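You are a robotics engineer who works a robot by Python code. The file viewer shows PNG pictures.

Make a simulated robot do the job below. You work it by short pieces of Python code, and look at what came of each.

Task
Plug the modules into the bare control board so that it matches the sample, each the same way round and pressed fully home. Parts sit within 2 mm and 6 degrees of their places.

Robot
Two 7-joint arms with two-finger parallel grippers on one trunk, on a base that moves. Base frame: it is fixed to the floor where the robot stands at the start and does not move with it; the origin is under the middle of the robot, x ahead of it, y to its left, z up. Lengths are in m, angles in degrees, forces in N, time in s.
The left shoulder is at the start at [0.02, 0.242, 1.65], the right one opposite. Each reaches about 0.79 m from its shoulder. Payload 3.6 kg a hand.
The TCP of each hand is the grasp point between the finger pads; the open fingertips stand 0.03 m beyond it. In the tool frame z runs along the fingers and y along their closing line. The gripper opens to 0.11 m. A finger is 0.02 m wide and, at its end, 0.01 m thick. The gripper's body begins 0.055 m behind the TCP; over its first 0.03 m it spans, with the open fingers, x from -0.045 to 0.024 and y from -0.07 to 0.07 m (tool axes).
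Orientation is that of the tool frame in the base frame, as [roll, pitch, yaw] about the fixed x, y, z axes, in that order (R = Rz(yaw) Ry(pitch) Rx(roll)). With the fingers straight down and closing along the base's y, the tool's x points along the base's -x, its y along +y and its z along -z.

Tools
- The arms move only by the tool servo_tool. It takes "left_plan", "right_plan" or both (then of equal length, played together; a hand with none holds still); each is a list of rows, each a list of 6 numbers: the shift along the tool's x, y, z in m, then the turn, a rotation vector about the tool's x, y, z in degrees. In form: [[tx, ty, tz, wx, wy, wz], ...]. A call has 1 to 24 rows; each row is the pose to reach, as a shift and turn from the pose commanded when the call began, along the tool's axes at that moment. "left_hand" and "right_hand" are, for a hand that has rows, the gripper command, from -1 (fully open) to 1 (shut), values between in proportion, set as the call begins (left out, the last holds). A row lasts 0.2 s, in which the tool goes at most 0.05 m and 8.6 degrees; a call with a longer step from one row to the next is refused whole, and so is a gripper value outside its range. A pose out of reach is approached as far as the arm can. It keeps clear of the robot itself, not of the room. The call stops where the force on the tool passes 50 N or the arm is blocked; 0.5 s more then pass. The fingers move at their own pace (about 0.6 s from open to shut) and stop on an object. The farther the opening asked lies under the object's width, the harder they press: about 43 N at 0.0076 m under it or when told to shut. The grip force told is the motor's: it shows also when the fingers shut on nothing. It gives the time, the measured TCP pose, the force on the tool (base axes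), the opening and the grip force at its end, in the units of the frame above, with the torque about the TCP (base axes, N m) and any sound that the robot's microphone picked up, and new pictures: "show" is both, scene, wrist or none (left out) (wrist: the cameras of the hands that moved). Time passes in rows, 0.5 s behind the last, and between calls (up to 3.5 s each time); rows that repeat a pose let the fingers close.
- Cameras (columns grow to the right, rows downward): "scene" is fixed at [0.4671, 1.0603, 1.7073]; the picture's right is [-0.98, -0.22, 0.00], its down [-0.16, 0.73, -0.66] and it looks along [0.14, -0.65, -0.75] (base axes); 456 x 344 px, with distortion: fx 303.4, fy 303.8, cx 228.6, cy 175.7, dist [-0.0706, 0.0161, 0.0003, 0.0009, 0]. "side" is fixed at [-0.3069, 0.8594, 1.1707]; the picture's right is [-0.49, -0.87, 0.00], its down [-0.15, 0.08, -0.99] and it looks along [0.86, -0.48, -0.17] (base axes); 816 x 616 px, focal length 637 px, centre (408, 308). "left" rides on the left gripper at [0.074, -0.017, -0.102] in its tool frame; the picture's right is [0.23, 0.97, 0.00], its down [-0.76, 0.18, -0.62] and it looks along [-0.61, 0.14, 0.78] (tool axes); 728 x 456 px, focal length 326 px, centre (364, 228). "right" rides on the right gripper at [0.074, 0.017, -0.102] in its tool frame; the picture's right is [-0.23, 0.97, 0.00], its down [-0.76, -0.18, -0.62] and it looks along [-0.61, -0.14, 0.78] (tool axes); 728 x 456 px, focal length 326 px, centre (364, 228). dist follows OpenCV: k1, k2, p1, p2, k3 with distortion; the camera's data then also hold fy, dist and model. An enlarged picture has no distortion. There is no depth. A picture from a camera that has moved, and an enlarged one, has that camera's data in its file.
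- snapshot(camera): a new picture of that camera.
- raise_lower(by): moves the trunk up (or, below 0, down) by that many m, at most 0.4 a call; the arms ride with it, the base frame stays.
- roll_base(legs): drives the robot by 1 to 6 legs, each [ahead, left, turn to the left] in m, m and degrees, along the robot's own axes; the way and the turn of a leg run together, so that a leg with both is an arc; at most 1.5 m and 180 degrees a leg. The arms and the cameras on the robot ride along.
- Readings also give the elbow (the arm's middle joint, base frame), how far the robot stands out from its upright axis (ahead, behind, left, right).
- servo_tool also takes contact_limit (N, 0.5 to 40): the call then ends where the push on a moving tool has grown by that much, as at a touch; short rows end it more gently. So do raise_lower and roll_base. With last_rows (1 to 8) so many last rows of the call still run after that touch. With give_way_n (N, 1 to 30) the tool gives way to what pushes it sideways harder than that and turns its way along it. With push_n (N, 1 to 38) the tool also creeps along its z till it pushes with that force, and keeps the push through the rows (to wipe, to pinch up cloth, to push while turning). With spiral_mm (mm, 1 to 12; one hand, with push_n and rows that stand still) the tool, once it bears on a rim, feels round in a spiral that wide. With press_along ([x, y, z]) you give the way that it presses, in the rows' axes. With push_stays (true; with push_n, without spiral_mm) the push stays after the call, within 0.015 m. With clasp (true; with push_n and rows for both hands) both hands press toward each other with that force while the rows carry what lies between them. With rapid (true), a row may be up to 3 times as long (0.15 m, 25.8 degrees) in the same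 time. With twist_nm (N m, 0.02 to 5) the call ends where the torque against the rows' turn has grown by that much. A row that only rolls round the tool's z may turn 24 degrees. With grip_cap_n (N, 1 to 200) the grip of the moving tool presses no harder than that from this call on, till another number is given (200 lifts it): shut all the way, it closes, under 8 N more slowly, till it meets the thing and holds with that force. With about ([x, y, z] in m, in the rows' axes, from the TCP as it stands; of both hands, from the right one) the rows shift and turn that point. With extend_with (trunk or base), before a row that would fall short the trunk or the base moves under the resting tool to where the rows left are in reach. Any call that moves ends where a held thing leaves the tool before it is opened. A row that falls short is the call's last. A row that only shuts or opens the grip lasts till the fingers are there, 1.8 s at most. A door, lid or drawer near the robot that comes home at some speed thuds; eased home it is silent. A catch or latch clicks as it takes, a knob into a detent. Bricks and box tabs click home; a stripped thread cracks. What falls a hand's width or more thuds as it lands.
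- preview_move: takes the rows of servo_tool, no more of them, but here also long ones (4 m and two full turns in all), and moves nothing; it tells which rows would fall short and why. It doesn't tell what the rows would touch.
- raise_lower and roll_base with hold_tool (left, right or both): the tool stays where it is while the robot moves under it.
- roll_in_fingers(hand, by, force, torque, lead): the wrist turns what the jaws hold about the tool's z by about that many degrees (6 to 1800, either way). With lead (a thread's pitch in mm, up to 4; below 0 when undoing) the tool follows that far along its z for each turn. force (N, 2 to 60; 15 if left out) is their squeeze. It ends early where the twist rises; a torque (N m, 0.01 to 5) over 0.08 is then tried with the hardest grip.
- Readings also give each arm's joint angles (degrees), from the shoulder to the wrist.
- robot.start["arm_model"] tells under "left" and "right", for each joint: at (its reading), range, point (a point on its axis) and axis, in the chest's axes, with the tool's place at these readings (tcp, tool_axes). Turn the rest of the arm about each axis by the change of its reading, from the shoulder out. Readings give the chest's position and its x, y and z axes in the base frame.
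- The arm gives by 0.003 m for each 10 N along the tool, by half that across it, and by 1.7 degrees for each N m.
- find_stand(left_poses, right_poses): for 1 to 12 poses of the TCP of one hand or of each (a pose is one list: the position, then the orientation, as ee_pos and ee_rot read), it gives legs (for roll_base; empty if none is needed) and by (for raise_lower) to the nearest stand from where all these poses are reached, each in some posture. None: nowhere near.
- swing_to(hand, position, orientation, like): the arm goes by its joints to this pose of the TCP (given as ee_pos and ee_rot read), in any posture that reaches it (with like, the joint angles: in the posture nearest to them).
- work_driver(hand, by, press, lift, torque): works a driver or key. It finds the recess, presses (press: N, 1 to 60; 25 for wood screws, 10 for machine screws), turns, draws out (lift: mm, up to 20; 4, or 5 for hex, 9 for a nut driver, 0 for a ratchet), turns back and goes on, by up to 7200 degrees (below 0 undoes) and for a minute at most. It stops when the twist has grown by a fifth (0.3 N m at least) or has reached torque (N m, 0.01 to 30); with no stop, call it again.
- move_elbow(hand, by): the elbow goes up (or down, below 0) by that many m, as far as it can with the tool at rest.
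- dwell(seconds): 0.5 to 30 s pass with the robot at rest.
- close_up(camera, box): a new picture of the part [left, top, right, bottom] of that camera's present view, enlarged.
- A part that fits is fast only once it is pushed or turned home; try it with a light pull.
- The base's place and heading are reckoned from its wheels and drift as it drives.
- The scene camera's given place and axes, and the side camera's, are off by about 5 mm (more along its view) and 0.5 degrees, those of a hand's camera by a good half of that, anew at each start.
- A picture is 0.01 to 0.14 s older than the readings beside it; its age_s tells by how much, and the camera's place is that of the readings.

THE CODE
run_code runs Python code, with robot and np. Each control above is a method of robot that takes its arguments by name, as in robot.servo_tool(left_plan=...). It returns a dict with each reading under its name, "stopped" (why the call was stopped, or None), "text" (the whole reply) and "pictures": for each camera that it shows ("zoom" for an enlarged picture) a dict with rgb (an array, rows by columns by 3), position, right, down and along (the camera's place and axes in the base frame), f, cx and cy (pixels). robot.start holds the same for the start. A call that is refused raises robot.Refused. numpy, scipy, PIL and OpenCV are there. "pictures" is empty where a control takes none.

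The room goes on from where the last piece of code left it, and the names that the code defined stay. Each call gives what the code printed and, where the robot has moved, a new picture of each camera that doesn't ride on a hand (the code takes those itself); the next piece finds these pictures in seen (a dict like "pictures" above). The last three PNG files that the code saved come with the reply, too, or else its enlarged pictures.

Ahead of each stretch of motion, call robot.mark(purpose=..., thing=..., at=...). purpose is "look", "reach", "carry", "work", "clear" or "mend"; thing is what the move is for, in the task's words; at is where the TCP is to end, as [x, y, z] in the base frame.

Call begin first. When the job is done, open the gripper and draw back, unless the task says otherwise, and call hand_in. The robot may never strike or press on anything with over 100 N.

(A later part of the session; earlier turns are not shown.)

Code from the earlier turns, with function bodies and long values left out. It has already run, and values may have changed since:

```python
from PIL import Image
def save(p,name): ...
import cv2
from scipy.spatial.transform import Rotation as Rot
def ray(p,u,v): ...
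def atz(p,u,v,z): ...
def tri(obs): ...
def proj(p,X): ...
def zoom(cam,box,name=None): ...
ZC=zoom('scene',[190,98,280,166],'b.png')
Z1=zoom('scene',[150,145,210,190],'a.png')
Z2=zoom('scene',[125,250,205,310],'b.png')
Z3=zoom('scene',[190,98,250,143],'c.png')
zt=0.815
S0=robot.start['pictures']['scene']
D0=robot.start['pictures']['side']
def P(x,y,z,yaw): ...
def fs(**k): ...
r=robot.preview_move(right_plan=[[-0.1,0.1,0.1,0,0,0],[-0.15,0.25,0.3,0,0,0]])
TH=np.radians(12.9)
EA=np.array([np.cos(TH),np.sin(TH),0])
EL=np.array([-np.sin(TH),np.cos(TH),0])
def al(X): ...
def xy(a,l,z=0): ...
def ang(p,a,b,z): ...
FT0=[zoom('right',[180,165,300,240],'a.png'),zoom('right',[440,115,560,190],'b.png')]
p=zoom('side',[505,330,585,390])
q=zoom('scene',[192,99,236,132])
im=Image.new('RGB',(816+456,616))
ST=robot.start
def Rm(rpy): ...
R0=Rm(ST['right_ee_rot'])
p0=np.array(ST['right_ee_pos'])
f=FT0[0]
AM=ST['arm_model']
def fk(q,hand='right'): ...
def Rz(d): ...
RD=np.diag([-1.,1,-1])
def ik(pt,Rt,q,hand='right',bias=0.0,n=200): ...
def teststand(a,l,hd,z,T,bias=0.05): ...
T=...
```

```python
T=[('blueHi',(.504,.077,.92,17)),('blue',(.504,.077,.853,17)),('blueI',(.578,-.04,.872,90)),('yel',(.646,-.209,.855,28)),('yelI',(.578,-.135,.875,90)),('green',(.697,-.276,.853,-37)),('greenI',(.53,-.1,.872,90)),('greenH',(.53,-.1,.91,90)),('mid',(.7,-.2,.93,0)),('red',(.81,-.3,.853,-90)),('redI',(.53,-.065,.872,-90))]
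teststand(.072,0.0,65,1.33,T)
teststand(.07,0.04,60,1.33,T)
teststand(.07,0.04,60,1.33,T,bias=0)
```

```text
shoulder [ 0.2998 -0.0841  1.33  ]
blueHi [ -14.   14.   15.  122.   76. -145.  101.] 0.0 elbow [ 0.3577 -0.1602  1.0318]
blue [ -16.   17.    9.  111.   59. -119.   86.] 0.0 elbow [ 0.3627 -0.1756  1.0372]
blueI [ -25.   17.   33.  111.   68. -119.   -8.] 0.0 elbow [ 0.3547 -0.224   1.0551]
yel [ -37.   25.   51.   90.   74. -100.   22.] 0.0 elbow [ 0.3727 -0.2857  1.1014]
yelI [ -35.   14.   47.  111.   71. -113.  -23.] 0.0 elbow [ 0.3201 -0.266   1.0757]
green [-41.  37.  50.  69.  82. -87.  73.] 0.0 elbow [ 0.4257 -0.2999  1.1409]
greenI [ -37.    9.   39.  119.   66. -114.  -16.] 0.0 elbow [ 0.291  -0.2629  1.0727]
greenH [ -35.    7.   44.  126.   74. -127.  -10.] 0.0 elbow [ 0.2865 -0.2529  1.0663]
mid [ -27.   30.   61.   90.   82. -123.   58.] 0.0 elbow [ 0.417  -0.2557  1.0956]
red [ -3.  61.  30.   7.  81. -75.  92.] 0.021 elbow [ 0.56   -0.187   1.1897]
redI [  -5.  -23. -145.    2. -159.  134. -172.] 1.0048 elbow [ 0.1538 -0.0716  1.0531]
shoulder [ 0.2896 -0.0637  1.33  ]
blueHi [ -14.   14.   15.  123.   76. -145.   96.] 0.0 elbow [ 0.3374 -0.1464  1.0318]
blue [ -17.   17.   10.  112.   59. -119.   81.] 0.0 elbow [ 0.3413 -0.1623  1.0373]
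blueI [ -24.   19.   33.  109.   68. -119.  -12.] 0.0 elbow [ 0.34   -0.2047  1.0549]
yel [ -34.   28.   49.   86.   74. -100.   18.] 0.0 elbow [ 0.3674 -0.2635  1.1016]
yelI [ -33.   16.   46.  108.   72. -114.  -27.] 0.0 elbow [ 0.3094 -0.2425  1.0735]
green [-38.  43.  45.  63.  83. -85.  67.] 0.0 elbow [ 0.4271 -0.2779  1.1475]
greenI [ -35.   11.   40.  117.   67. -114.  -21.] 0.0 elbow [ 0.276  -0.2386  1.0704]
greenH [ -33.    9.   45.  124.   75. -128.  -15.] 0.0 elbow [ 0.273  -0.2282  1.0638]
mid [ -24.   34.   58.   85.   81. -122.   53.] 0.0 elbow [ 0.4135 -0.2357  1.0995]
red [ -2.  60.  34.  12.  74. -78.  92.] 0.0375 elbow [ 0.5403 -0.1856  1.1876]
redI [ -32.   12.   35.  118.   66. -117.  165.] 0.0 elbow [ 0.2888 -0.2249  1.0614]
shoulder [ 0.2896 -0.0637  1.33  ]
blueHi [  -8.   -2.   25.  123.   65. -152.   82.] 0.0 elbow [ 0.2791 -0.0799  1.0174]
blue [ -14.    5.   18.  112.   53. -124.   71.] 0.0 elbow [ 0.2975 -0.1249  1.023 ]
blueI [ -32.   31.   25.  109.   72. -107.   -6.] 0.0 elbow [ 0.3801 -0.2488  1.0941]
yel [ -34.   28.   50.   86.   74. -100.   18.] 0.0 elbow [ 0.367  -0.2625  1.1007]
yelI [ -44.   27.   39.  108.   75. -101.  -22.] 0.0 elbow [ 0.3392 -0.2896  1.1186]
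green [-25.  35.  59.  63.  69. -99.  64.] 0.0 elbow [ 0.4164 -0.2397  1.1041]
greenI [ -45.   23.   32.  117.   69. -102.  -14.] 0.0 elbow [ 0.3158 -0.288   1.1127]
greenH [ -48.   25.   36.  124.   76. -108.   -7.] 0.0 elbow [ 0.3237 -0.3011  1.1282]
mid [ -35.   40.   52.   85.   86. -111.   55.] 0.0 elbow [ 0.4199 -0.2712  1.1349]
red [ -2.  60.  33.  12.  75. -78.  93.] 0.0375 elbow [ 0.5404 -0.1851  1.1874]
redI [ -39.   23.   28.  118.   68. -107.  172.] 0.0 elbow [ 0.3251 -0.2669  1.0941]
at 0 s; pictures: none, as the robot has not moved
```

```python
CUR=dict(ST); LOG=[]
def upd(r,show=True):
    global CUR
    CUR={**CUR,**{k:v for k,v in r.items() if k!='pictures'}}; LOG.append(dict(CUR))
    if show: st()
    return r
def pose(): return np.array(CUR['right_ee_pos'],float), Rm(CUR['right_ee_rot'])
def psi(R): return np.degrees(np.arctan2(-R[1,0],-R[0,0]))-np.degrees(TH)
def st():
    p,R=pose()
    print('t',CUR['time_s'],'stop',CUR['stopped'],'| al',al(p),'psi %.2f'%psi(R),'rot',CUR['right_ee_rot'],'F',CUR['right_contact_force'],'w',CUR['right_gripper_width'],'gf',CUR['right_finger_force'])
    print('   q',CUR['right_joint angles'],'elbow',al(CUR['right_elbow']),'base',CUR['robot x, y, heading'],'chest',al(CUR['chest position']),'L',al(CUR['left_ee_pos']))
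def leg(a,l,hd,frm=None):
    x,y,h=frm if frm is not None else CUR['robot x, y, heading']
    d=(Rz(h).T@(xy(a,l)-np.array([x,y,0])))[:2]; th=np.radians(hd+np.degrees(TH)-h)
    V=np.eye(2) if abs(th)<1e-4 else np.array([[np.sin(th),-(1-np.cos(th))],[1-np.cos(th),np.sin(th)]])/th
    v=np.linalg.solve(V,d); return [float(v[0]),float(v[1]),float(np.degrees(th))]
robot.mark(purpose='reach',thing='blue controller module',at=[0.474,0.188,0.853])
lg=leg(.07,.03,62); print(lg)
r=upd(robot.roll_base(legs=[lg])); print(r['text'])
p=robot.snapshot(camera='right')['pictures']['right']; save(p,'a.png')
pp,R=pose(); print(R.T@(p['position']-pp), R.T@p['right'],R.T@p['down'],R.T@p['along'])
```

```text
[0.08145647262172795, -0.0011463064869864342, 75.0]
t 4.6 stop None | al [0.3215 0.2742 1.171 ] psi 60.30 rot [179.9, 0.0, -106.8] F [-1.2, -0.8, -0.4] w 0.1099 gf 0.0
   q [5.2, -1.3, -25.7, 94.2, 44.2, -123.7, 69.0] elbow [ 0.2996 -0.0149  1.34  ] base [0.0598, 0.0451, 73.1] chest [0.071  0.0303 1.6509] L [0.1166 0.4782 1.1694]
time_s: 4.6
left_ee_pos: [0.0069, 0.4922, 1.1694]
left_ee_rot: [-180.0, 0.0, -106.9]
left_contact_force: [-1.1, -0.5, -0.7]
left_torque: [0.01, 0.02, 0.02]
left_gripper_width: 0.1099
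left_finger_force: 0.0
left_joint angles: [16.1, 5.5, -17.9, 82.3, 50.1, -118.5, 57.0]
left_elbow: [-0.1491, 0.2517, 1.3584]
right_ee_pos: [0.2522, 0.3391, 1.171]
right_ee_rot: [179.9, 0.0, -106.8]
right_contact_force: [-1.2, -0.8, -0.4]
right_torque: [-0.02, 0.02, -0.01]
right_gripper_width: 0.1099
right_finger_force: 0.0
right_joint angles: [5.2, -1.3, -25.7, 94.2, 44.2, -123.7, 69.0]
right_elbow: [0.2954, 0.0524, 1.34]
trunk travel left (down, up): [-0.763, 0.0]
robot x, y, heading: [0.0598, 0.0451, 73.1]
stands out: [0.47, 0.324, 0.324, 0.301]
chest position: [0.0624, 0.0454, 1.6509]
chest axes: [[0.2901, 0.957, 0.001], [-0.957, 0.2901, 0.0001], [-0.0003, -0.001, 1.0]]
[ 0.0748  0.0169 -0.1018] [-0.2297  0.9732  0.0027] [-0.7608 -0.1779 -0.6242] [-0.6069 -0.1454  0.7812]
at 5 s; pictures: scene, side, a.png
```

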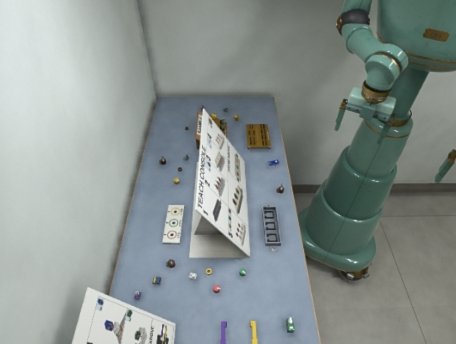

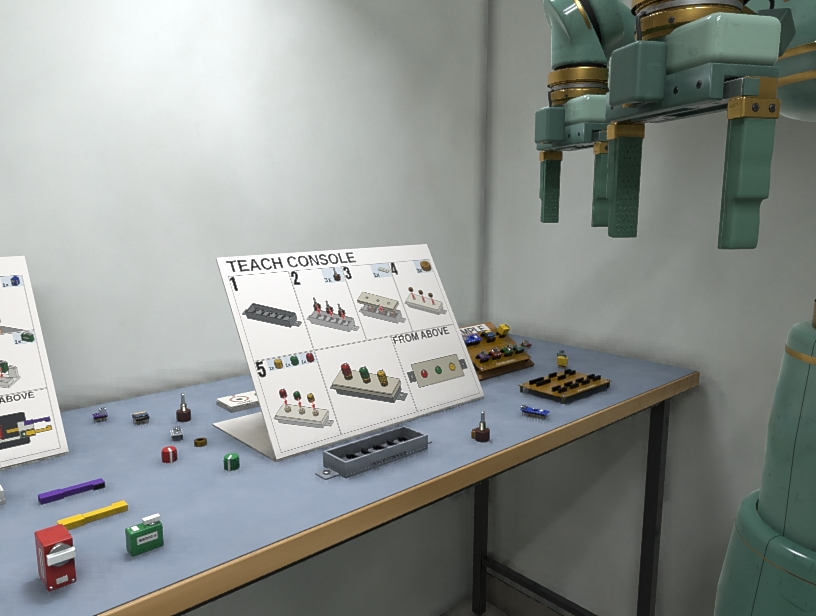

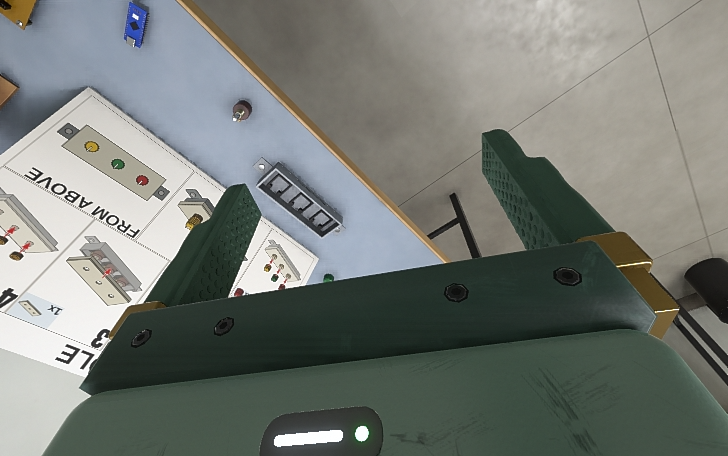

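```python
pp,R=pose()
CP=pp.copy(); CP[2]=1.171; CPSI=60.25   # commanded pose, dead-reckoned
def Rpsi(ps): return Rz(ps+np.degrees(TH))@RD
def gcmd(w): return float(np.clip(1-w/0.055,-1,1))
def path_rows(wps,vs=0.04,va=7.8,nmin=2,ease=True):
    # wps: list of (xyz base, psi); corners rounded, eased at the ends
    P_=np.array([np.r_[CP,CPSI]]+[np.r_[w[0],w[1]] for w in wps])
    for _ in range(4 if len(P_)>2 else 0):
        Q=[P_[0]]
        for i in range(len(P_)-1):
            if i>0: Q.append(.75*P_[i]+.25*P_[i+1])
            if i<len(P_)-2: Q.append(.25*P_[i]+.75*P_[i+1])
        Q.append(P_[-1]); P_=np.array(Q)
    d=np.diff(P_,axis=0); c=np.maximum(np.linalg.norm(d[:,:3],axis=1)/vs,np.abs(d[:,3])/va)+1e-9
    s=np.r_[0,np.cumsum(c)]
    n=max(nmin,int(np.ceil(s[-1]+(1.0 if ease else 0))))
    w=np.ones(n)
    if ease and n>2: w[0]=w[-1]=.5
    t=np.cumsum(w)/w.sum()*s[-1]
    return np.stack([np.interp(t,s,P_[:,k]) for k in range(4)],1)
def torows(pts):
    R=Rpsi(CPSI)
    return [[float(v) for v in np.r_[R.T@(p[:3]-CP),0,0,-(p[3]-CPSI)]] for p in pts]
def go(wps,w=None,preview=False,vs=0.04,va=7.8,nmin=2,hold=0,**kw):
    global CP,CPSI
    pts=path_rows(wps,vs,va,nmin)
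    if hold: pts=np.vstack([pts]+[pts[-1:]]*hold)
    if preview:
        print(len(pts),robot.preview_move(right_plan=torows(pts[np.unique(np.linspace(0,len(pts)-1,min(24,len(pts))).round().astype(int))]))['text']); return
    assert len(pts)<=24,len(pts)
    if w is not None: kw['right_hand']=gcmd(w)
    r=upd(robot.servo_tool(right_plan=torows(pts),**kw))
    ex=[l for l in r['text'].split('\n') if l.split(':')[0] not in ST]
    if ex: print('   EXTRA',ex)
    if r['stopped'] is None: CP=pts[-1,:3].copy(); CPSI=float(pts[-1,3])
    else: CP=pose()[0]; print('   STOPPED: commanded pose reset from reading')
    print('   cmd',al(CP),round(CPSI,2),'meas-cmd mm',np.round(1000*(al(pose()[0])-al(CP)),1))
    return r
def trunk(by,**kw):
    global CP
    r=upd(robot.raise_lower(by=by,**kw))
    if 'hold_tool' not in kw: CP=CP+np.array([0,0,by])
    print('   cmd',al(CP),round(CPSI,2),'meas-cmd mm',np.round(1000*(al(pose()[0])-al(CP)),1))
    return r
VIEWS={}
def view(name,boxes=(),files=('a.png','b.png','c.png')):
    full=robot.snapshot(camera='right')['pictures']['right']
    V=dict(full=full,z=[zoom('right',b) for b in boxes],cp=CP.copy(),cpsi=CPSI,cur=dict(CUR))
    VIEWS[name]=V
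    for p,f in zip([full]+V['z'],files): save(p,f)
    return V
go([(xy(.504,.077,1.20),17.4)],w=0.045)
trunk(-0.2)
V=view('b1')
```

```text
t 6.6 stop None | al [0.5039 0.0749 1.1998] psi 17.40 rot [179.9, 0.2, -149.7] F [0.1, 0.1, -0.8] w 0.0449 gf 0.1
   q [-14.3, 9.4, 15.2, 116.4, 61.0, -131.5, 81.3] elbow [ 0.3156 -0.1444  1.3501] base [0.0598, 0.045, 73.1] chest [0.071  0.0304 1.6508] L [0.1168 0.4783 1.1694]
   EXTRA ["right joints allow a turn about the tool's z of: [40.0, -280.0]"]
   cmd [0.504 0.077 1.2  ] 17.4 meas-cmd mm [-0.1 -2.1 -0.2]
t 9.5 stop None | al [0.5031 0.0758 1.0003] psi 17.50 rot [179.9, 0.2, -149.6] F [-0.1, 0.6, 0.0] w 0.0449 gf 0.1
   q [-10.4, -1.8, 23.1, 117.2, 53.0, -134.6, 70.7] elbow [ 0.2759 -0.0999  1.1369] base [0.0598, 0.045, 73.1] chest [0.073  0.0356 1.4508] L [0.1169 0.4788 0.9724]
   cmd [0.504 0.077 1.   ] 17.4 meas-cmd mm [-0.9 -1.2  0.3]
at 10 s; pictures: scene, side, a.png
```

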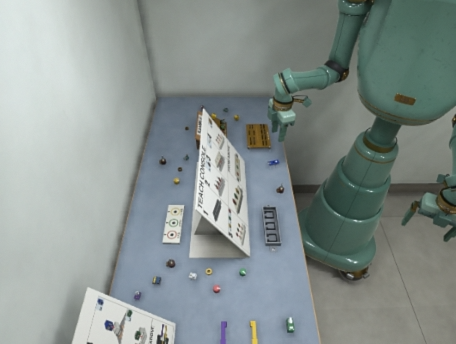

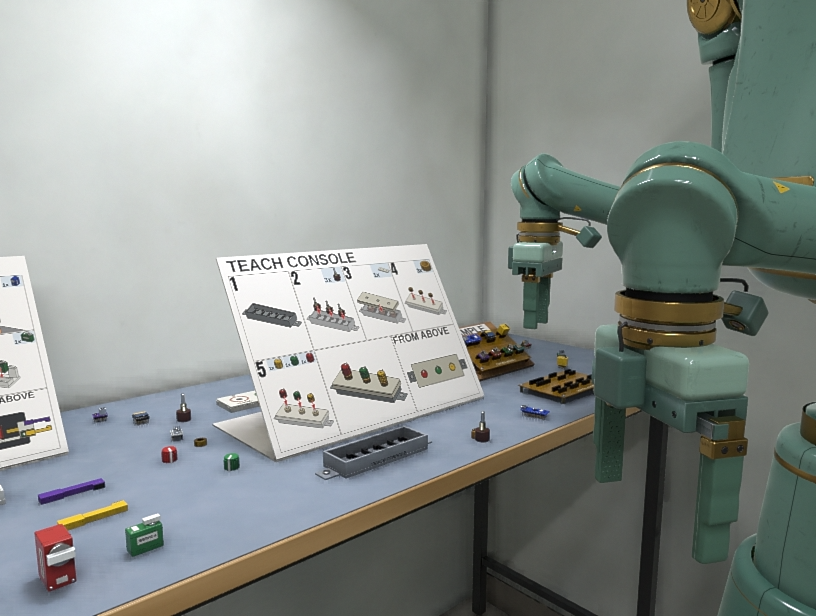

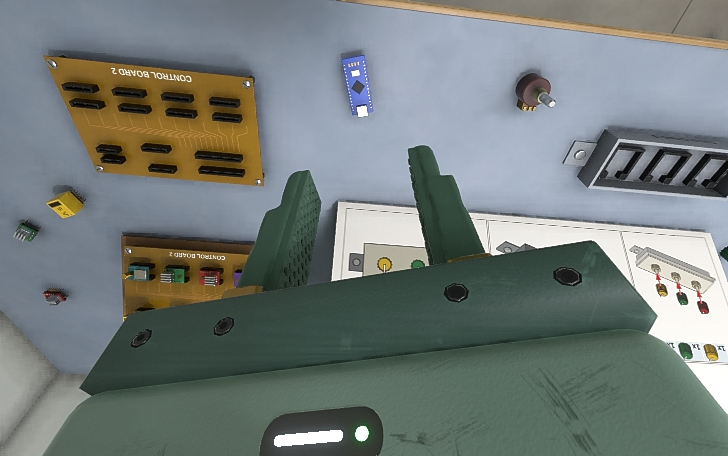

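```python
import time
t0=time.time()
def zc(u,v,s=6,name=None):
    w=int(round(728/s));h=int(round(456/s))
    l=int(np.clip(round(u-w/2),0,728-w));t=int(np.clip(round(v-h/2),0,456-h))
    return zoom('right',[l,t,l+w,t+h],name)
V['z']=[zc(357,85,6,'a.png'),zc(155,120,3,'b.png'),zc(215,150,6,'c.png'),zc(215,95,6),zc(100,85,6),zc(130,145,6),zc(300,180,6),zc(420,170,6),zc(55,215,6),zc(55,295,6),zc(180,275,6)]
print(time.time()-t0)
for p in V['z']: print(p['f'],p['cx'],p['cy'],p['position'])
```

```text
5.083801746368408
1954.2 409.0 1086.0 [0.4015 0.1635 1.1034]
975.8 988.6 551.6 [0.4015 0.1635 1.1034]
1954.2 1261.0 696.0 [0.4015 0.1635 1.1034]
1954.2 1261.0 1026.0 [0.4015 0.1635 1.1034]
1954.2 1945.0 1086.0 [0.4015 0.1635 1.1034]
1954.2 1765.0 726.0 [0.4015 0.1635 1.1034]
1954.2 745.0 516.0 [0.4015 0.1635 1.1034]
1954.2 25.0 576.0 [0.4015 0.1635 1.1034]
1954.2 2184.0 306.0 [0.4015 0.1635 1.1034]
1954.2 2184.0 -174.0 [0.4015 0.1635 1.1034]
1954.2 1465.0 -54.0 [0.4015 0.1635 1.1034]
at 10 s; pictures: a.png, b.png, c.png
```

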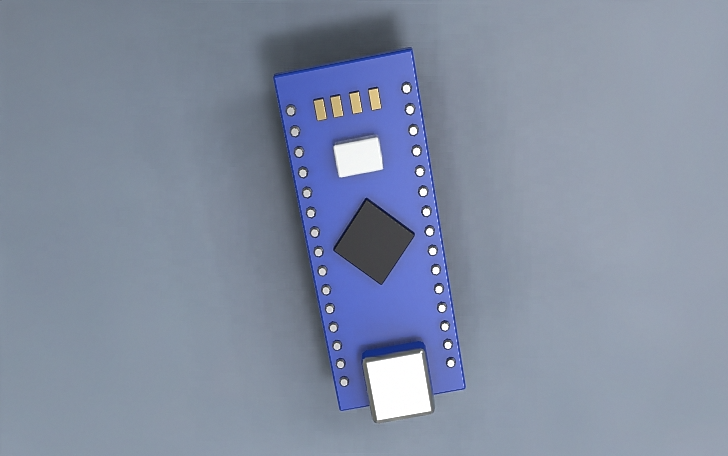

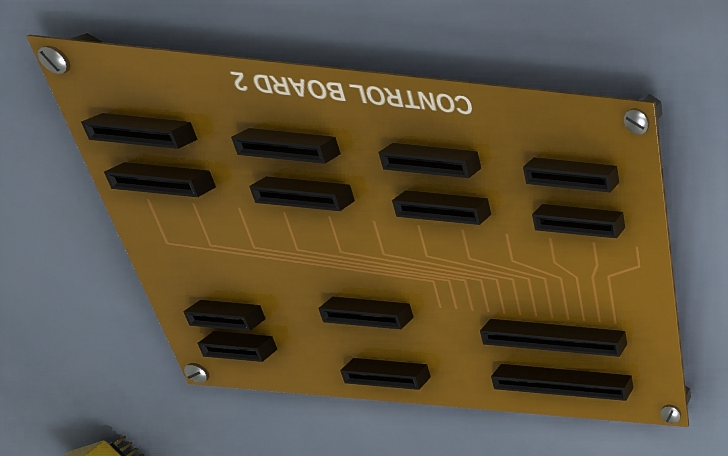

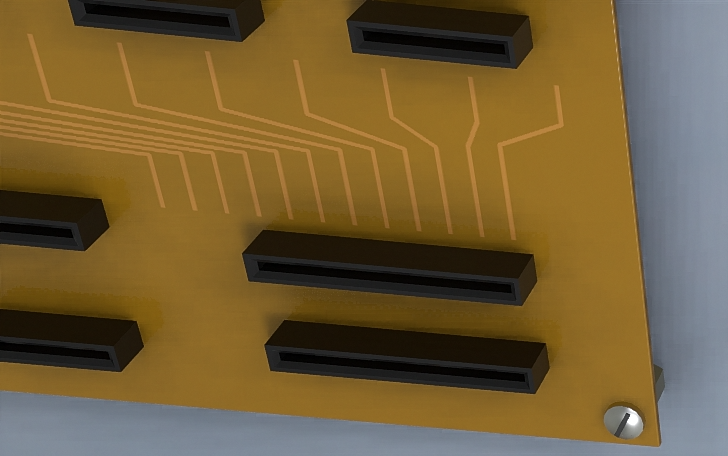

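```python
def mosaic(box=(0,0,728,304)):
    big=np.zeros((2736,4368,3),np.uint8); l0,t0,r0,b0=box; p=None
    nx=int(np.ceil((r0-l0-121)/120-1e-9))+1; ny=int(np.ceil((b0-t0-76)/76-1e-9))+1
    for t in np.linspace(t0,b0-76,max(ny,1)).round().astype(int):
        for l in np.linspace(l0,r0-121,max(nx,1)).round().astype(int):
            p=zoom('right',[l,t,l+121,t+76]); assert abs(p['f']-1954.2)<.2
            x=int(round(2184-p['cx']));y=int(round(1368-p['cy']))
            big[y:y+456,x:x+728]=p['rgb']
    return {**p,'rgb':big,'cx':2184.,'cy':1368.}
def view(name,box=(0,0,728,304),file='a.png'):
    full=robot.snapshot(camera='right')['pictures']['right']
    V=dict(full=full,m=mosaic(box),cp=CP.copy(),cpsi=CPSI,cur=dict(CUR)); VIEWS[name]=V
    if file: save(full,file)
    return V
def crop(V,u,v,w=900,h=700,s=1.0,name='b.png',gamma=1.0,lines=(),pts=()):
    x=int(np.clip(u-w//2,0,4368-w));y=int(np.clip(v-h//2,0,2736-h))
    im=V['m']['rgb'][y:y+h,x:x+w]
    if gamma!=1: im=(255*(im/255.)**gamma).astype(np.uint8)
    im=cv2.resize(im,None,fx=s,fy=s,interpolation=cv2.INTER_CUBIC if s>=1 else cv2.INTER_AREA).copy()
    T=lambda p:tuple(int(round(16*c)) for c in ((np.array(p)-[x,y]+.5)*s-.5))
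    for a,b in lines: cv2.line(im,T(a),T(b),(0,255,0),1,cv2.LINE_AA,4)
    for p in pts: cv2.circle(im,T(p),32,(255,0,0),-1,cv2.LINE_AA,4)
    Image.fromarray(im).save(name); print(name,'origin',(x,y),'scale',s)
    return lambda a,b:np.array([x+(a+.5)/s-.5,y+(b+.5)/s-.5])
V=view('b1',file=None)
M=V['m']
c=[al(atz(M,2184-409+u,1368-1086+v,.824)) for u,v in [(274,78),(412,51),(465,388),(340,410)]]
print(np.array(c),[np.linalg.norm(c[i]-c[i-1]) for i in range(4)],np.mean(c,0))
d=[al(atz(M,2184-409+u,1368-1086+v,.824)) for u,v in [(291,110),(406,88),(451,363),(344,381.5)]]
print(np.array(d),[np.linalg.norm(d[i]-d[i-1]) for i in range(4)],np.mean(d,0))
crop(V,2180,1050,1100,600,1.3,'a.png',.7)
crop(V,930,720,1400,860,1.1,'b.png',.55)
crop(V,300,1500,600,900,1.3,'c.png',.8)
```

```text
[[0.4852 0.0571 0.824 ]
 [0.4807 0.0747 0.824 ]
 [0.5232 0.0856 0.824 ]
 [0.5276 0.068  0.824 ]] [np.float64(0.04382836027029884), np.float64(0.018156763161100237), np.float64(0.04383700777893676), np.float64(0.018143051731608392)] [0.5042 0.0714 0.824 ]
[[0.4888 0.0595 0.824 ]
 [0.4851 0.0743 0.824 ]
 [0.5198 0.0833 0.824 ]
 [0.5235 0.0684 0.824 ]] [np.float64(0.035846637137975576), np.float64(0.01527193158878177), np.float64(0.03589078283031469), np.float64(0.015390901790600084)] [0.5043 0.0714 0.824 ]
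a.png origin (1630, 750) scale 1.3
b.png origin (230, 290) scale 1.1
c.png origin (0, 1050) scale 1.3
at 10 s; pictures: a.png, b.png, c.png
```

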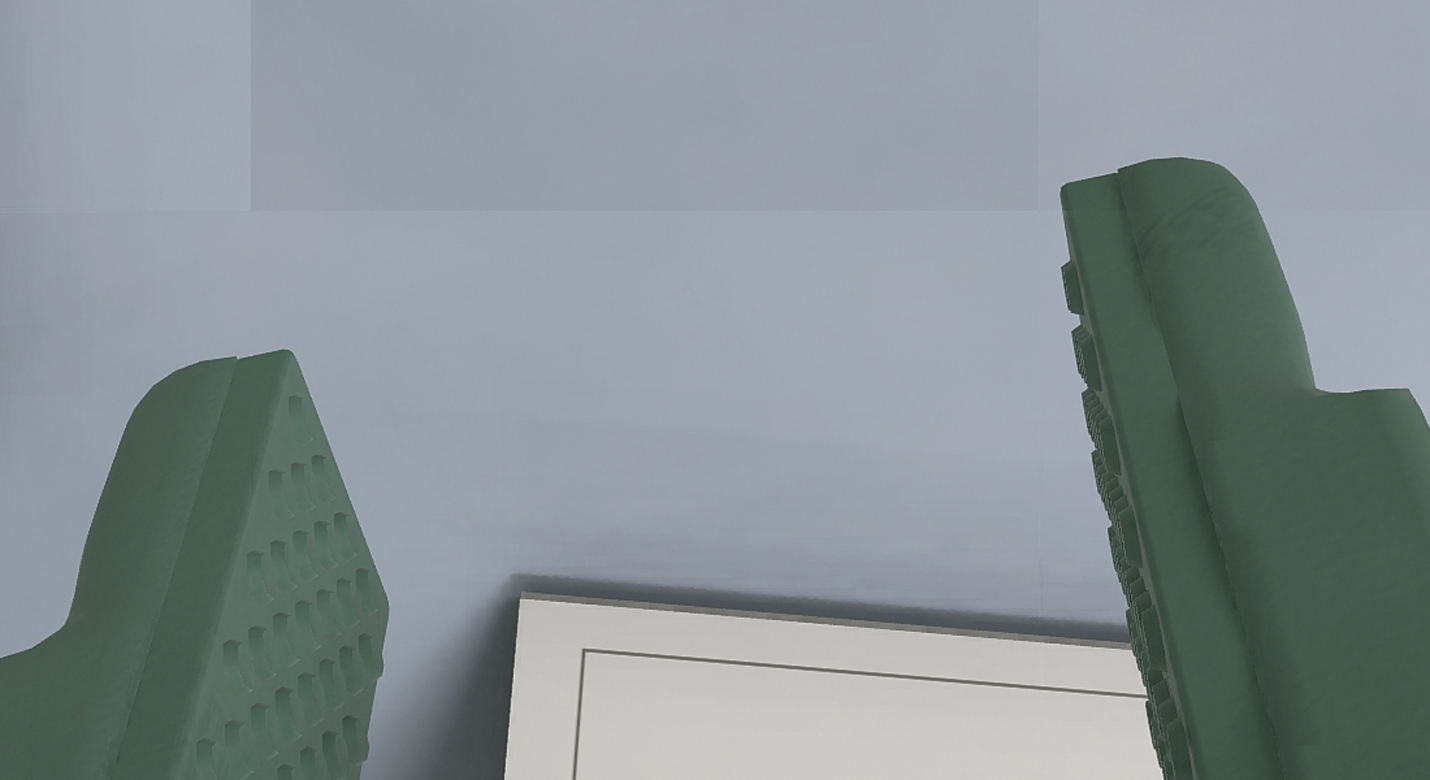

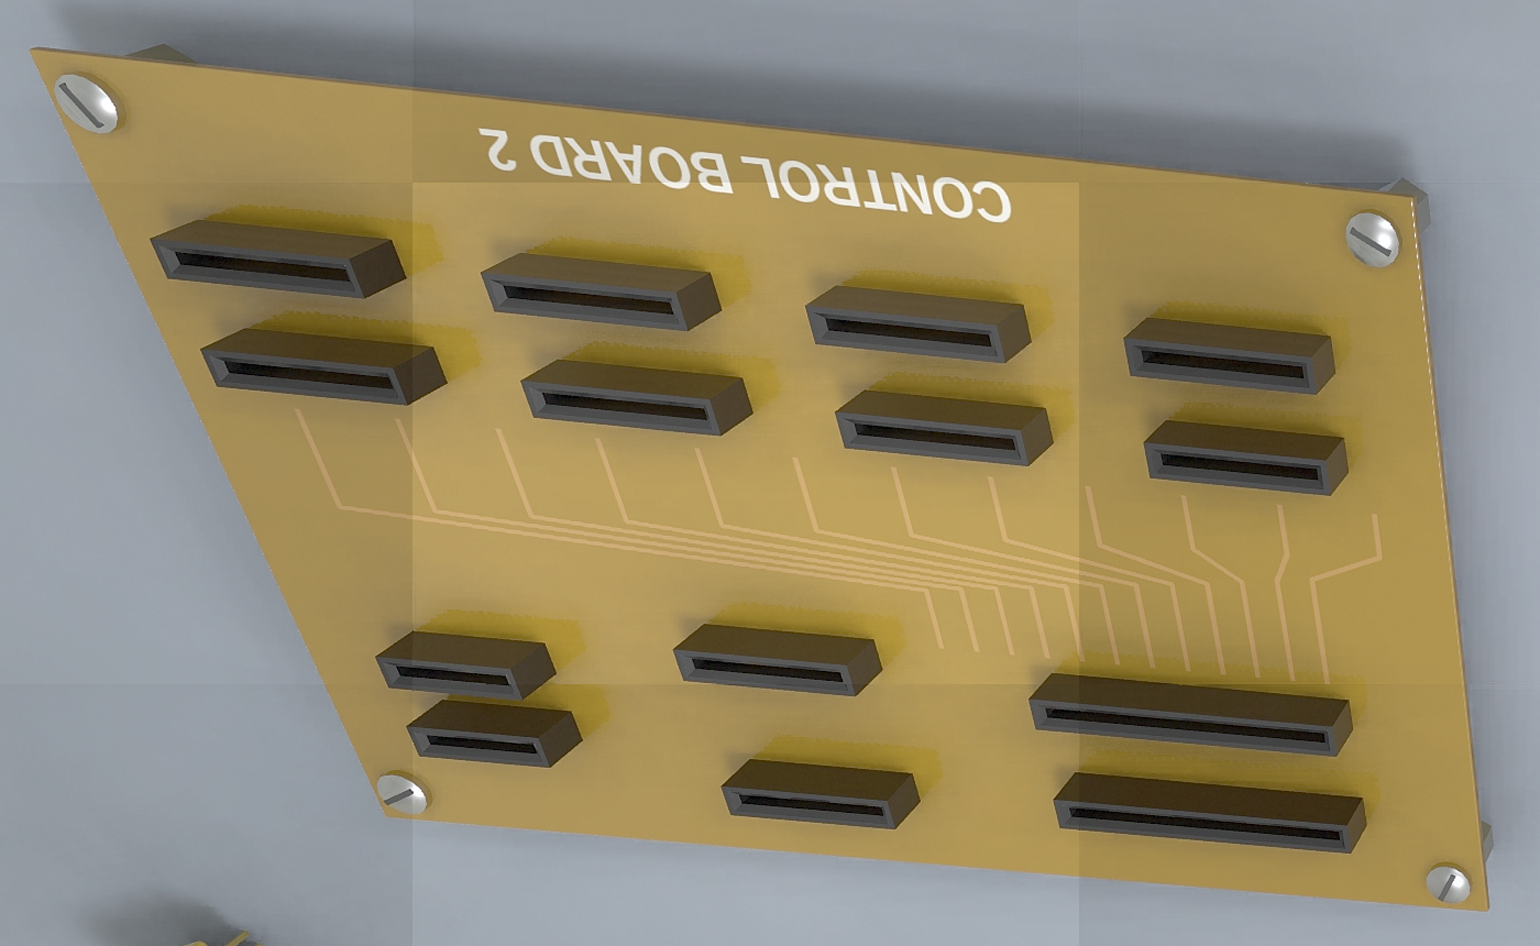

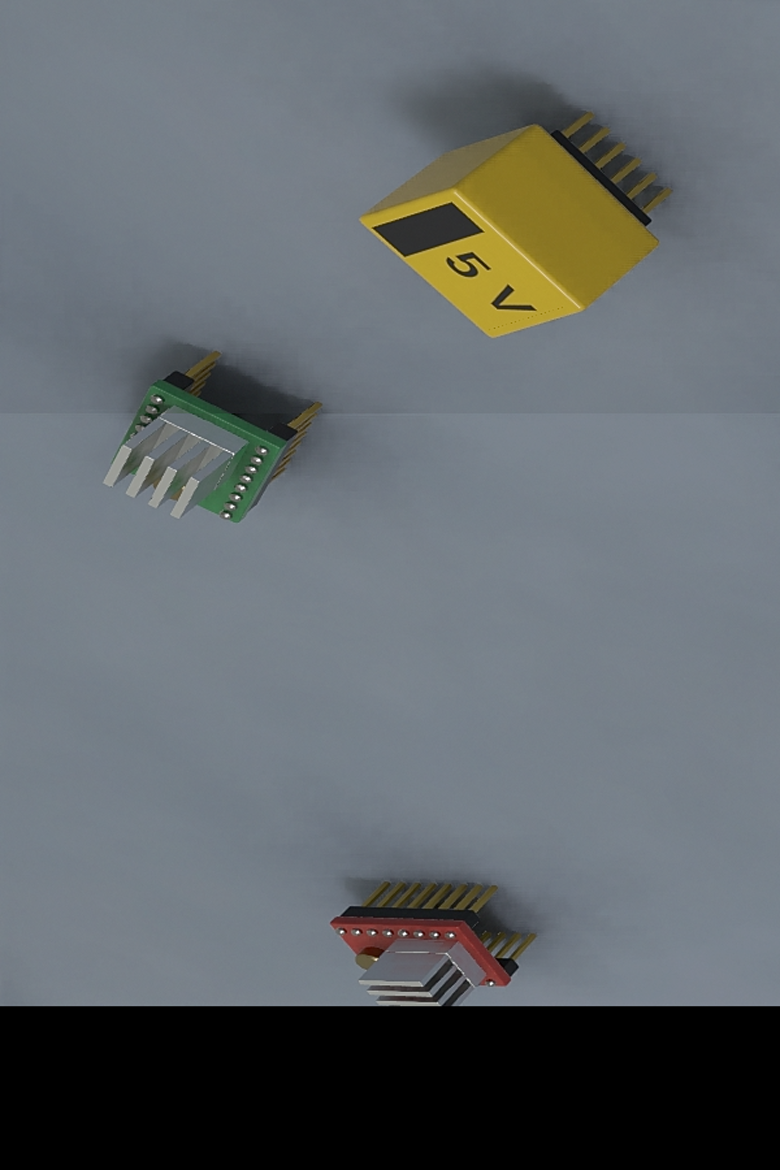

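```python
from scipy.optimize import least_squares
from scipy.ndimage import map_coordinates, gaussian_filter1d
RT=Rz(-np.degrees(TH))  # base -> bench axes
F_,CX,CY=1954.2,2184.,1368.
def cam_of(M):
    R=np.stack([M['right'],M['down'],M['along']],1); u,_,vt=np.linalg.svd(R)
    return RT@np.array(M['position']), RT@(u@vt)
def pr(cam,X):
    d=(np.asarray(X)-cam[0])@cam[1]; return np.stack([CX+F_*d[...,0]/d[...,2],CY+F_*d[...,1]/d[...,2]],-1)
def bp(cam,uv,z):
    uv=np.asarray(uv,float); d=np.concatenate([(uv-[CX,CY])/F_,np.ones(uv.shape[:-1]+(1,))],-1)@cam[1].T
    return cam[0]+d*((z-cam[0][2])/d[...,2:3])
cam=cam_of(M)
g=lambda a,b:np.array([230+(a+.5)/1.1-.5,290+(b+.5)/1.1-.5])
corn=np.array([g(30,48),g(1413,198),g(1487,910),g(385,816)])
tops={'teal':[[(150,239),(351,259),(366,298),(166,279)],[(201,348),(394,367),(408,404),(217,386)]],
'green':[[(481,272),(676,291),(686,331),(493,311)],[(521,380),(709,398),(720,435),(533,416)]],
'red':[[(805,305),(996,324),(1003,363),(814,344)],[(835,411),(1019,429),(1026,465),(843,447)]],
'purple':[[(1124,338),(1312,357),(1316,394),(1128,376)],[(1144,441),(1326,459),(1330,495),(1149,477)]],
'yellow':[[(376,656),(511,668),(522,699),(389,686)],[(407,724),(539,737),(550,767),(420,754)]],
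'disp':[[(673,651),(844,667),(853,696),(682,681)],[(721,788),(887,801),(895,829),(731,815)]],
'blue':[[(1029,698),(1333,726),(1337,756),(1035,727)],[(1053,799),(1347,825),(1351,853),(1059,827)]]}
tops={k:np.array([[g(*p) for p in s] for s in v]) for k,v in tops.items()}
print(bp(cam,corn,.827))
for k,v in tops.items():
    X=bp(cam,v,.8355); print(k,X.mean((0,1)),'sep',X[1].mean(0)-X[0].mean(0),'len',(X[:,1]-X[:,0]+X[:,2]-X[:,3]).mean(0)/2,'wid',(X[:,3]-X[:,0]+X[:,2]-X[:,1]).mean(0)/2)
crop(V,1350,660,330,260,4,'a.png',.5)
```

```text
[[ 0.4988 -0.1697  0.827 ]
 [ 0.5031 -0.0128  0.827 ]
 [ 0.6031 -0.0154  0.827 ]
 [ 0.5991 -0.1722  0.827 ]]
teal [ 0.5255 -0.1481  0.8355] sep [ 0.0126 -0.0002  0.    ] len [0.0005 0.0225 0.    ] wid [ 0.0045 -0.0003  0.    ]
green [ 0.5265 -0.111   0.8355] sep [ 0.0127 -0.0002  0.    ] len [0.0006 0.0223 0.    ] wid [ 0.0046 -0.0003  0.    ]
red [ 0.5275 -0.0738  0.8355] sep [ 0.0127 -0.0003  0.    ] len [0.0006 0.0222 0.    ] wid [ 0.0046 -0.0003  0.    ]
purple [ 0.5284 -0.0365  0.8355] sep [ 0.0126 -0.0003  0.    ] len [0.0006 0.0224 0.    ] wid [ 0.0046 -0.0003  0.    ]
yellow [ 0.5766 -0.1472  0.8355] sep [ 0.0101 -0.0002  0.    ] len [0.0006 0.0171 0.    ] wid [ 0.0045 -0.0002  0.    ]
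disp [ 0.578  -0.1052  0.8355] sep [ 0.0203 -0.0002  0.    ] len [0.0005 0.0222 0.    ] wid [ 0.0043 -0.0001  0.    ]
blue [ 0.5792 -0.0508  0.8355] sep [ 0.0153 -0.0004  0.    ] len [0.0012 0.0402 0.    ] wid [ 0.0044 -0.0002  0.    ]
a.png origin (1185, 530) scale 4
at 10 s; pictures: a.png
```

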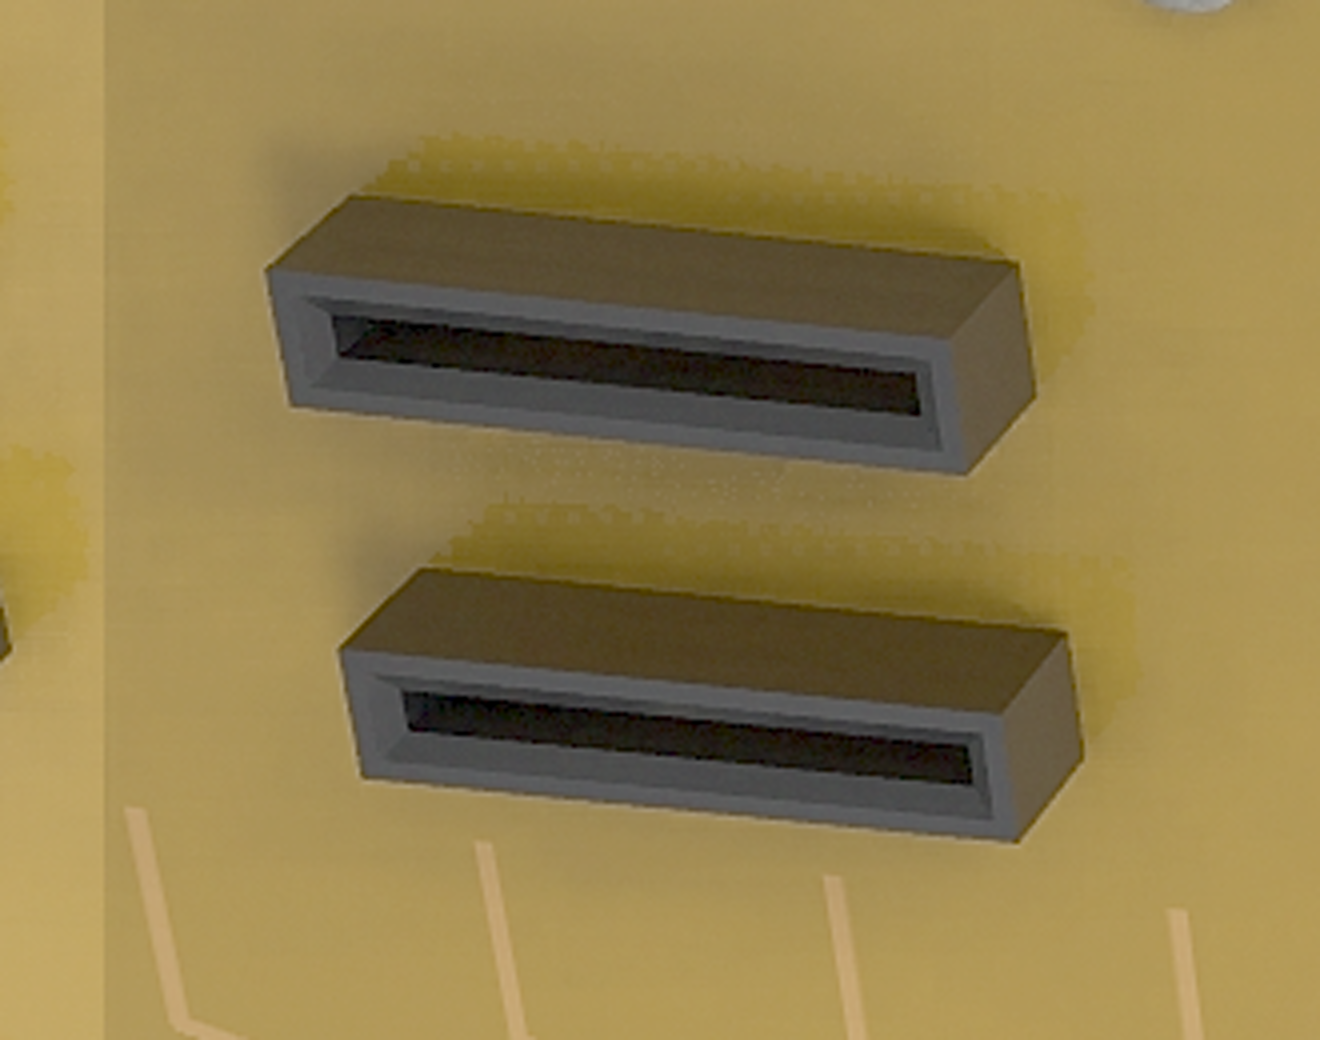

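```python
def edge_pts(M,S2,search=6,step=8,trim=5,thr=2.0,mask=None):
    if 'g' not in M: M['g']=cv2.GaussianBlur((255*(M['rgb']/255.)**.55).astype(np.uint8),(0,0),1.0)
    G=M['g']; out=[];idx=[]
    ts=np.arange(-search-1,search+1.01,.5); ks=np.arange(-3,4,1.5)
    for i,(a,b) in enumerate(S2):
        L=np.linalg.norm(b-a)
        if L<2*trim+2 or L>6000: continue
        d=(b-a)/L;n=np.array([-d[1],d[0]])
        for s in np.linspace(trim,L-trim,int(np.clip((L-2*trim)/step,2,30))):
            c=a+d*s
            if not(search+8<c[0]<4360-search and search+8<c[1]<2728-search): continue
            if mask is not None and mask[int(c[1]),int(c[0])]: continue
            Q=(c+ts[:,None,None]*n+ks[None,:,None]*d).astype(np.float32)
            raw=cv2.remap(G,Q[...,0],Q[...,1],cv2.INTER_LINEAR).astype(float)
            if raw[0].max()==0 or raw[-1].max()==0: continue
            pf=raw.mean(1)
            gr=np.linalg.norm(pf[4:]-pf[:-4],axis=1)/2; k=int(gr.argmax())
            if k<2 or k>len(gr)-3 or gr[k]<thr: continue
            w=gr[k-2:k+3]-gr[k-2:k+3].min(); t=(w@ts[2:-2][k-2:k+3])/max(w.sum(),1e-9)
            out.append(c+n*t);idx.append(i)
    return np.array(out).reshape(-1,2),np.array(idx,int)
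def ldist(S2,pts,idx):
    a=S2[idx,0];d=S2[idx,1]-a;d=d/np.linalg.norm(d,axis=1,keepdims=True)
    return d[:,0]*(pts-a)[:,1]-d[:,1]*(pts-a)[:,0]
def rect(cu,cv,hu,hv,z):
    c=np.array([[cu-hu,cv-hv,z],[cu-hu,cv+hv,z],[cu+hu,cv+hv,z],[cu+hu,cv-hv,z]]); return np.stack([c,np.roll(c,-1,0)],1)
NAMES=['teal','green','red','purple','yellow','disp','blue']
SEP=dict(zip(NAMES,np.array([12.7]*4+[10.16,20.32,15.24])/1e3)); NP=dict(zip(NAMES,[8,8,8,8,6,8,15]))
def board_segs(b,camb,names=NAMES):
    # board frame: origin at plate centre, z=0 at socket tops
    hu,hv,H,W=b[:4]; S=[rect(0,0,hu,hv,-H)]
    for n in names:
        i=NAMES.index(n); cu,cv=b[4+2*i:6+2*i]; hl=((NP[n]-1)*.00254+W)/2
        for s in(-1,1):
            u=cu+s*SEP[n]/2; S.append(rect(u,cv,W/2,hl,0))
            vis=[camb[0]<B0[4+2*i]+s*SEP[n]/2-.02,camb[1]>B0[5+2*i]+.035,camb[0]>B0[4+2*i]+s*SEP[n]/2+.02,camb[1]<B0[5+2*i]-.035]
            S.append(rect(u,cv,W/2,hl,-H)[np.array(vis)])
    return np.concatenate(S)
BP=np.r_[bp(cam,corn,.827).mean(0)[:2],.8355,-1.55]
def toB(X,BP_=None): BP_=BP if BP_ is None else BP_; return (np.asarray(X)-BP_[:3])@Rz(BP_[3])
B0=np.r_[.05,.0784,.0085,.0045,np.concatenate([toB(bp(cam,tops[n],.8355).mean((0,1)))[:2] for n in NAMES])]
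def pert(cam,x): return cam[0]+x[:3], Rot.from_rotvec(x[3:6]).as_matrix()@cam[1]
cb0=(toB(cam[0]),Rz(BP[3]).T@cam[1]); x=np.r_[np.zeros(6),B0]
for it,sr in enumerate((6,4,3)):
    f=lambda x:pr(pert(cb0,x),board_segs(x[6:],cb0[0]))
    pts,idx=edge_pts(M,f(x),sr)
    s=least_squares(lambda x:ldist(f(x),pts,idx)*np.where(idx<4,.4,1),x,loss='cauchy',f_scale=.5,x_scale=1e-3); x=s.x
print(len(pts),np.median(np.abs(s.fun)),x[:3]*1e3,np.degrees(x[3:6])); print(x[6:10]*1e3); print(x[10:].reshape(-1,2)*1e3)
sd=np.sqrt(np.diag(np.linalg.inv(s.jac.T@s.jac)))*.3; print(sd*1e3)
BM=x[6:].copy(); V['cb']=pert(cb0,x)
# hand-eye from fingertips
Rn=np.array([[-0.2275,0.9738,0],[-.7617,-.178,-.623],[-.6067,-.1417,.7822]]).T; u,_,vt=np.linalg.svd(Rn); HE0=(np.array([.074,.017,-.102]),u@vt)
g1=lambda a,b:np.array([1630+a/1.3,750+b/1.3])
gz=lambda p,a,b:np.array([CX+(a-p['cx'])*F_/p['f'],CY+(b-p['cy'])*F_/p['f']])
FO=[(1,-1,.0449,g1(293,348)),(-1,-1,.0449,g1(391,606)),(1,1,.0449,g1(1060,185)),(1,-1,.1099,gz(FT0[0],398,110)),(-1,-1,.1099,gz(FT0[0],498,300)),(1,1,.1099,gz(FT0[1],253,109)),(-1,1,.1099,gz(FT0[1],254,350))]
def fres(he,dl,hw): return np.concatenate([pr(he,np.array([a*hw,b*(w/2+dl),.03]))-uv for a,b,w,uv in FO])
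s=least_squares(lambda x:np.r_[fres(pert(HE0,x),x[6],x[7])/1.5,x[:3]/.003,x[3:6]/.005],np.r_[np.zeros(6),.0005,.01],x_scale=1e-3)
print(s.x[:3]*1e3,np.degrees(s.x[3:6]),s.x[6:]*1e3,np.round(s.fun[:14]*1.5,1)); print(np.sqrt(np.diag(np.linalg.inv(s.jac.T@s.jac)))*1e3)
HE=pert(HE0,s.x)
```

```text
1052 0.079464591387154 [-0.246  -0.1493 -2.2256] [-0.1276 -0.2559 -0.0906]
[49.9275 78.1095  7.9859  4.55  ]
[[-23.8837 -56.259 ]
 [-23.887  -19.1269]
 [-23.8866  17.9799]
 [-23.8869  55.0625]
 [ 27.1747 -54.2707]
 [ 27.1465 -12.1325]
 [ 27.1186  42.007 ]]
[0.1409 0.2048 0.1612 0.5711 0.5252 0.2841 0.0196 0.04   0.0128 0.0041 0.0202 0.028  0.0183 0.0248 0.0187 0.0338 0.0213 0.0441 0.0215 0.03   0.0184 0.0279
 0.0204 0.0388]
[ 1.9653  1.9371 -4.7188] [ 0.2118 -0.0177 -0.1533] [0.8013 9.7672] [ 0.  -1.2  0.3  2.  -0.2  0.5 -0.9 -1.5  0.6  1.1 -0.1  2.1  0.3 -3. ]
[0.6668 0.5524 0.5271 2.9706 4.5642 1.7201 0.1272 0.0618]
at 10 s; pictures: none, as the robot has not moved
```

```python
trunk(-0.1)
V=view('b2')
zoom('side',[480,340,616,443],'c.png')
crop(V,2180,950,1100,900,1.1,'b.png',.8)
```

```text
t 11.3 stop None | al [0.504  0.0767 0.9011] psi 17.50 rot [179.9, 0.3, -149.6] F [-0.1, 0.4, 0.1] w 0.0449 gf 0.0
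   q [-10.5, -2.1, 23.6, 118.8, 53.4, -134.4, 70.2] elbow [ 0.2775 -0.0998  1.0393] base [0.0598, 0.045, 73.1] chest [0.0791 0.0434 1.3493] L [0.1159 0.4779 0.8717]
   cmd [0.504 0.077 0.9  ] 17.4 meas-cmd mm [ 0.  -0.3  1.1]
b.png origin (1630, 500) scale 1.1
at 11 s; pictures: scene, side, a.png, c.png, b.png
```

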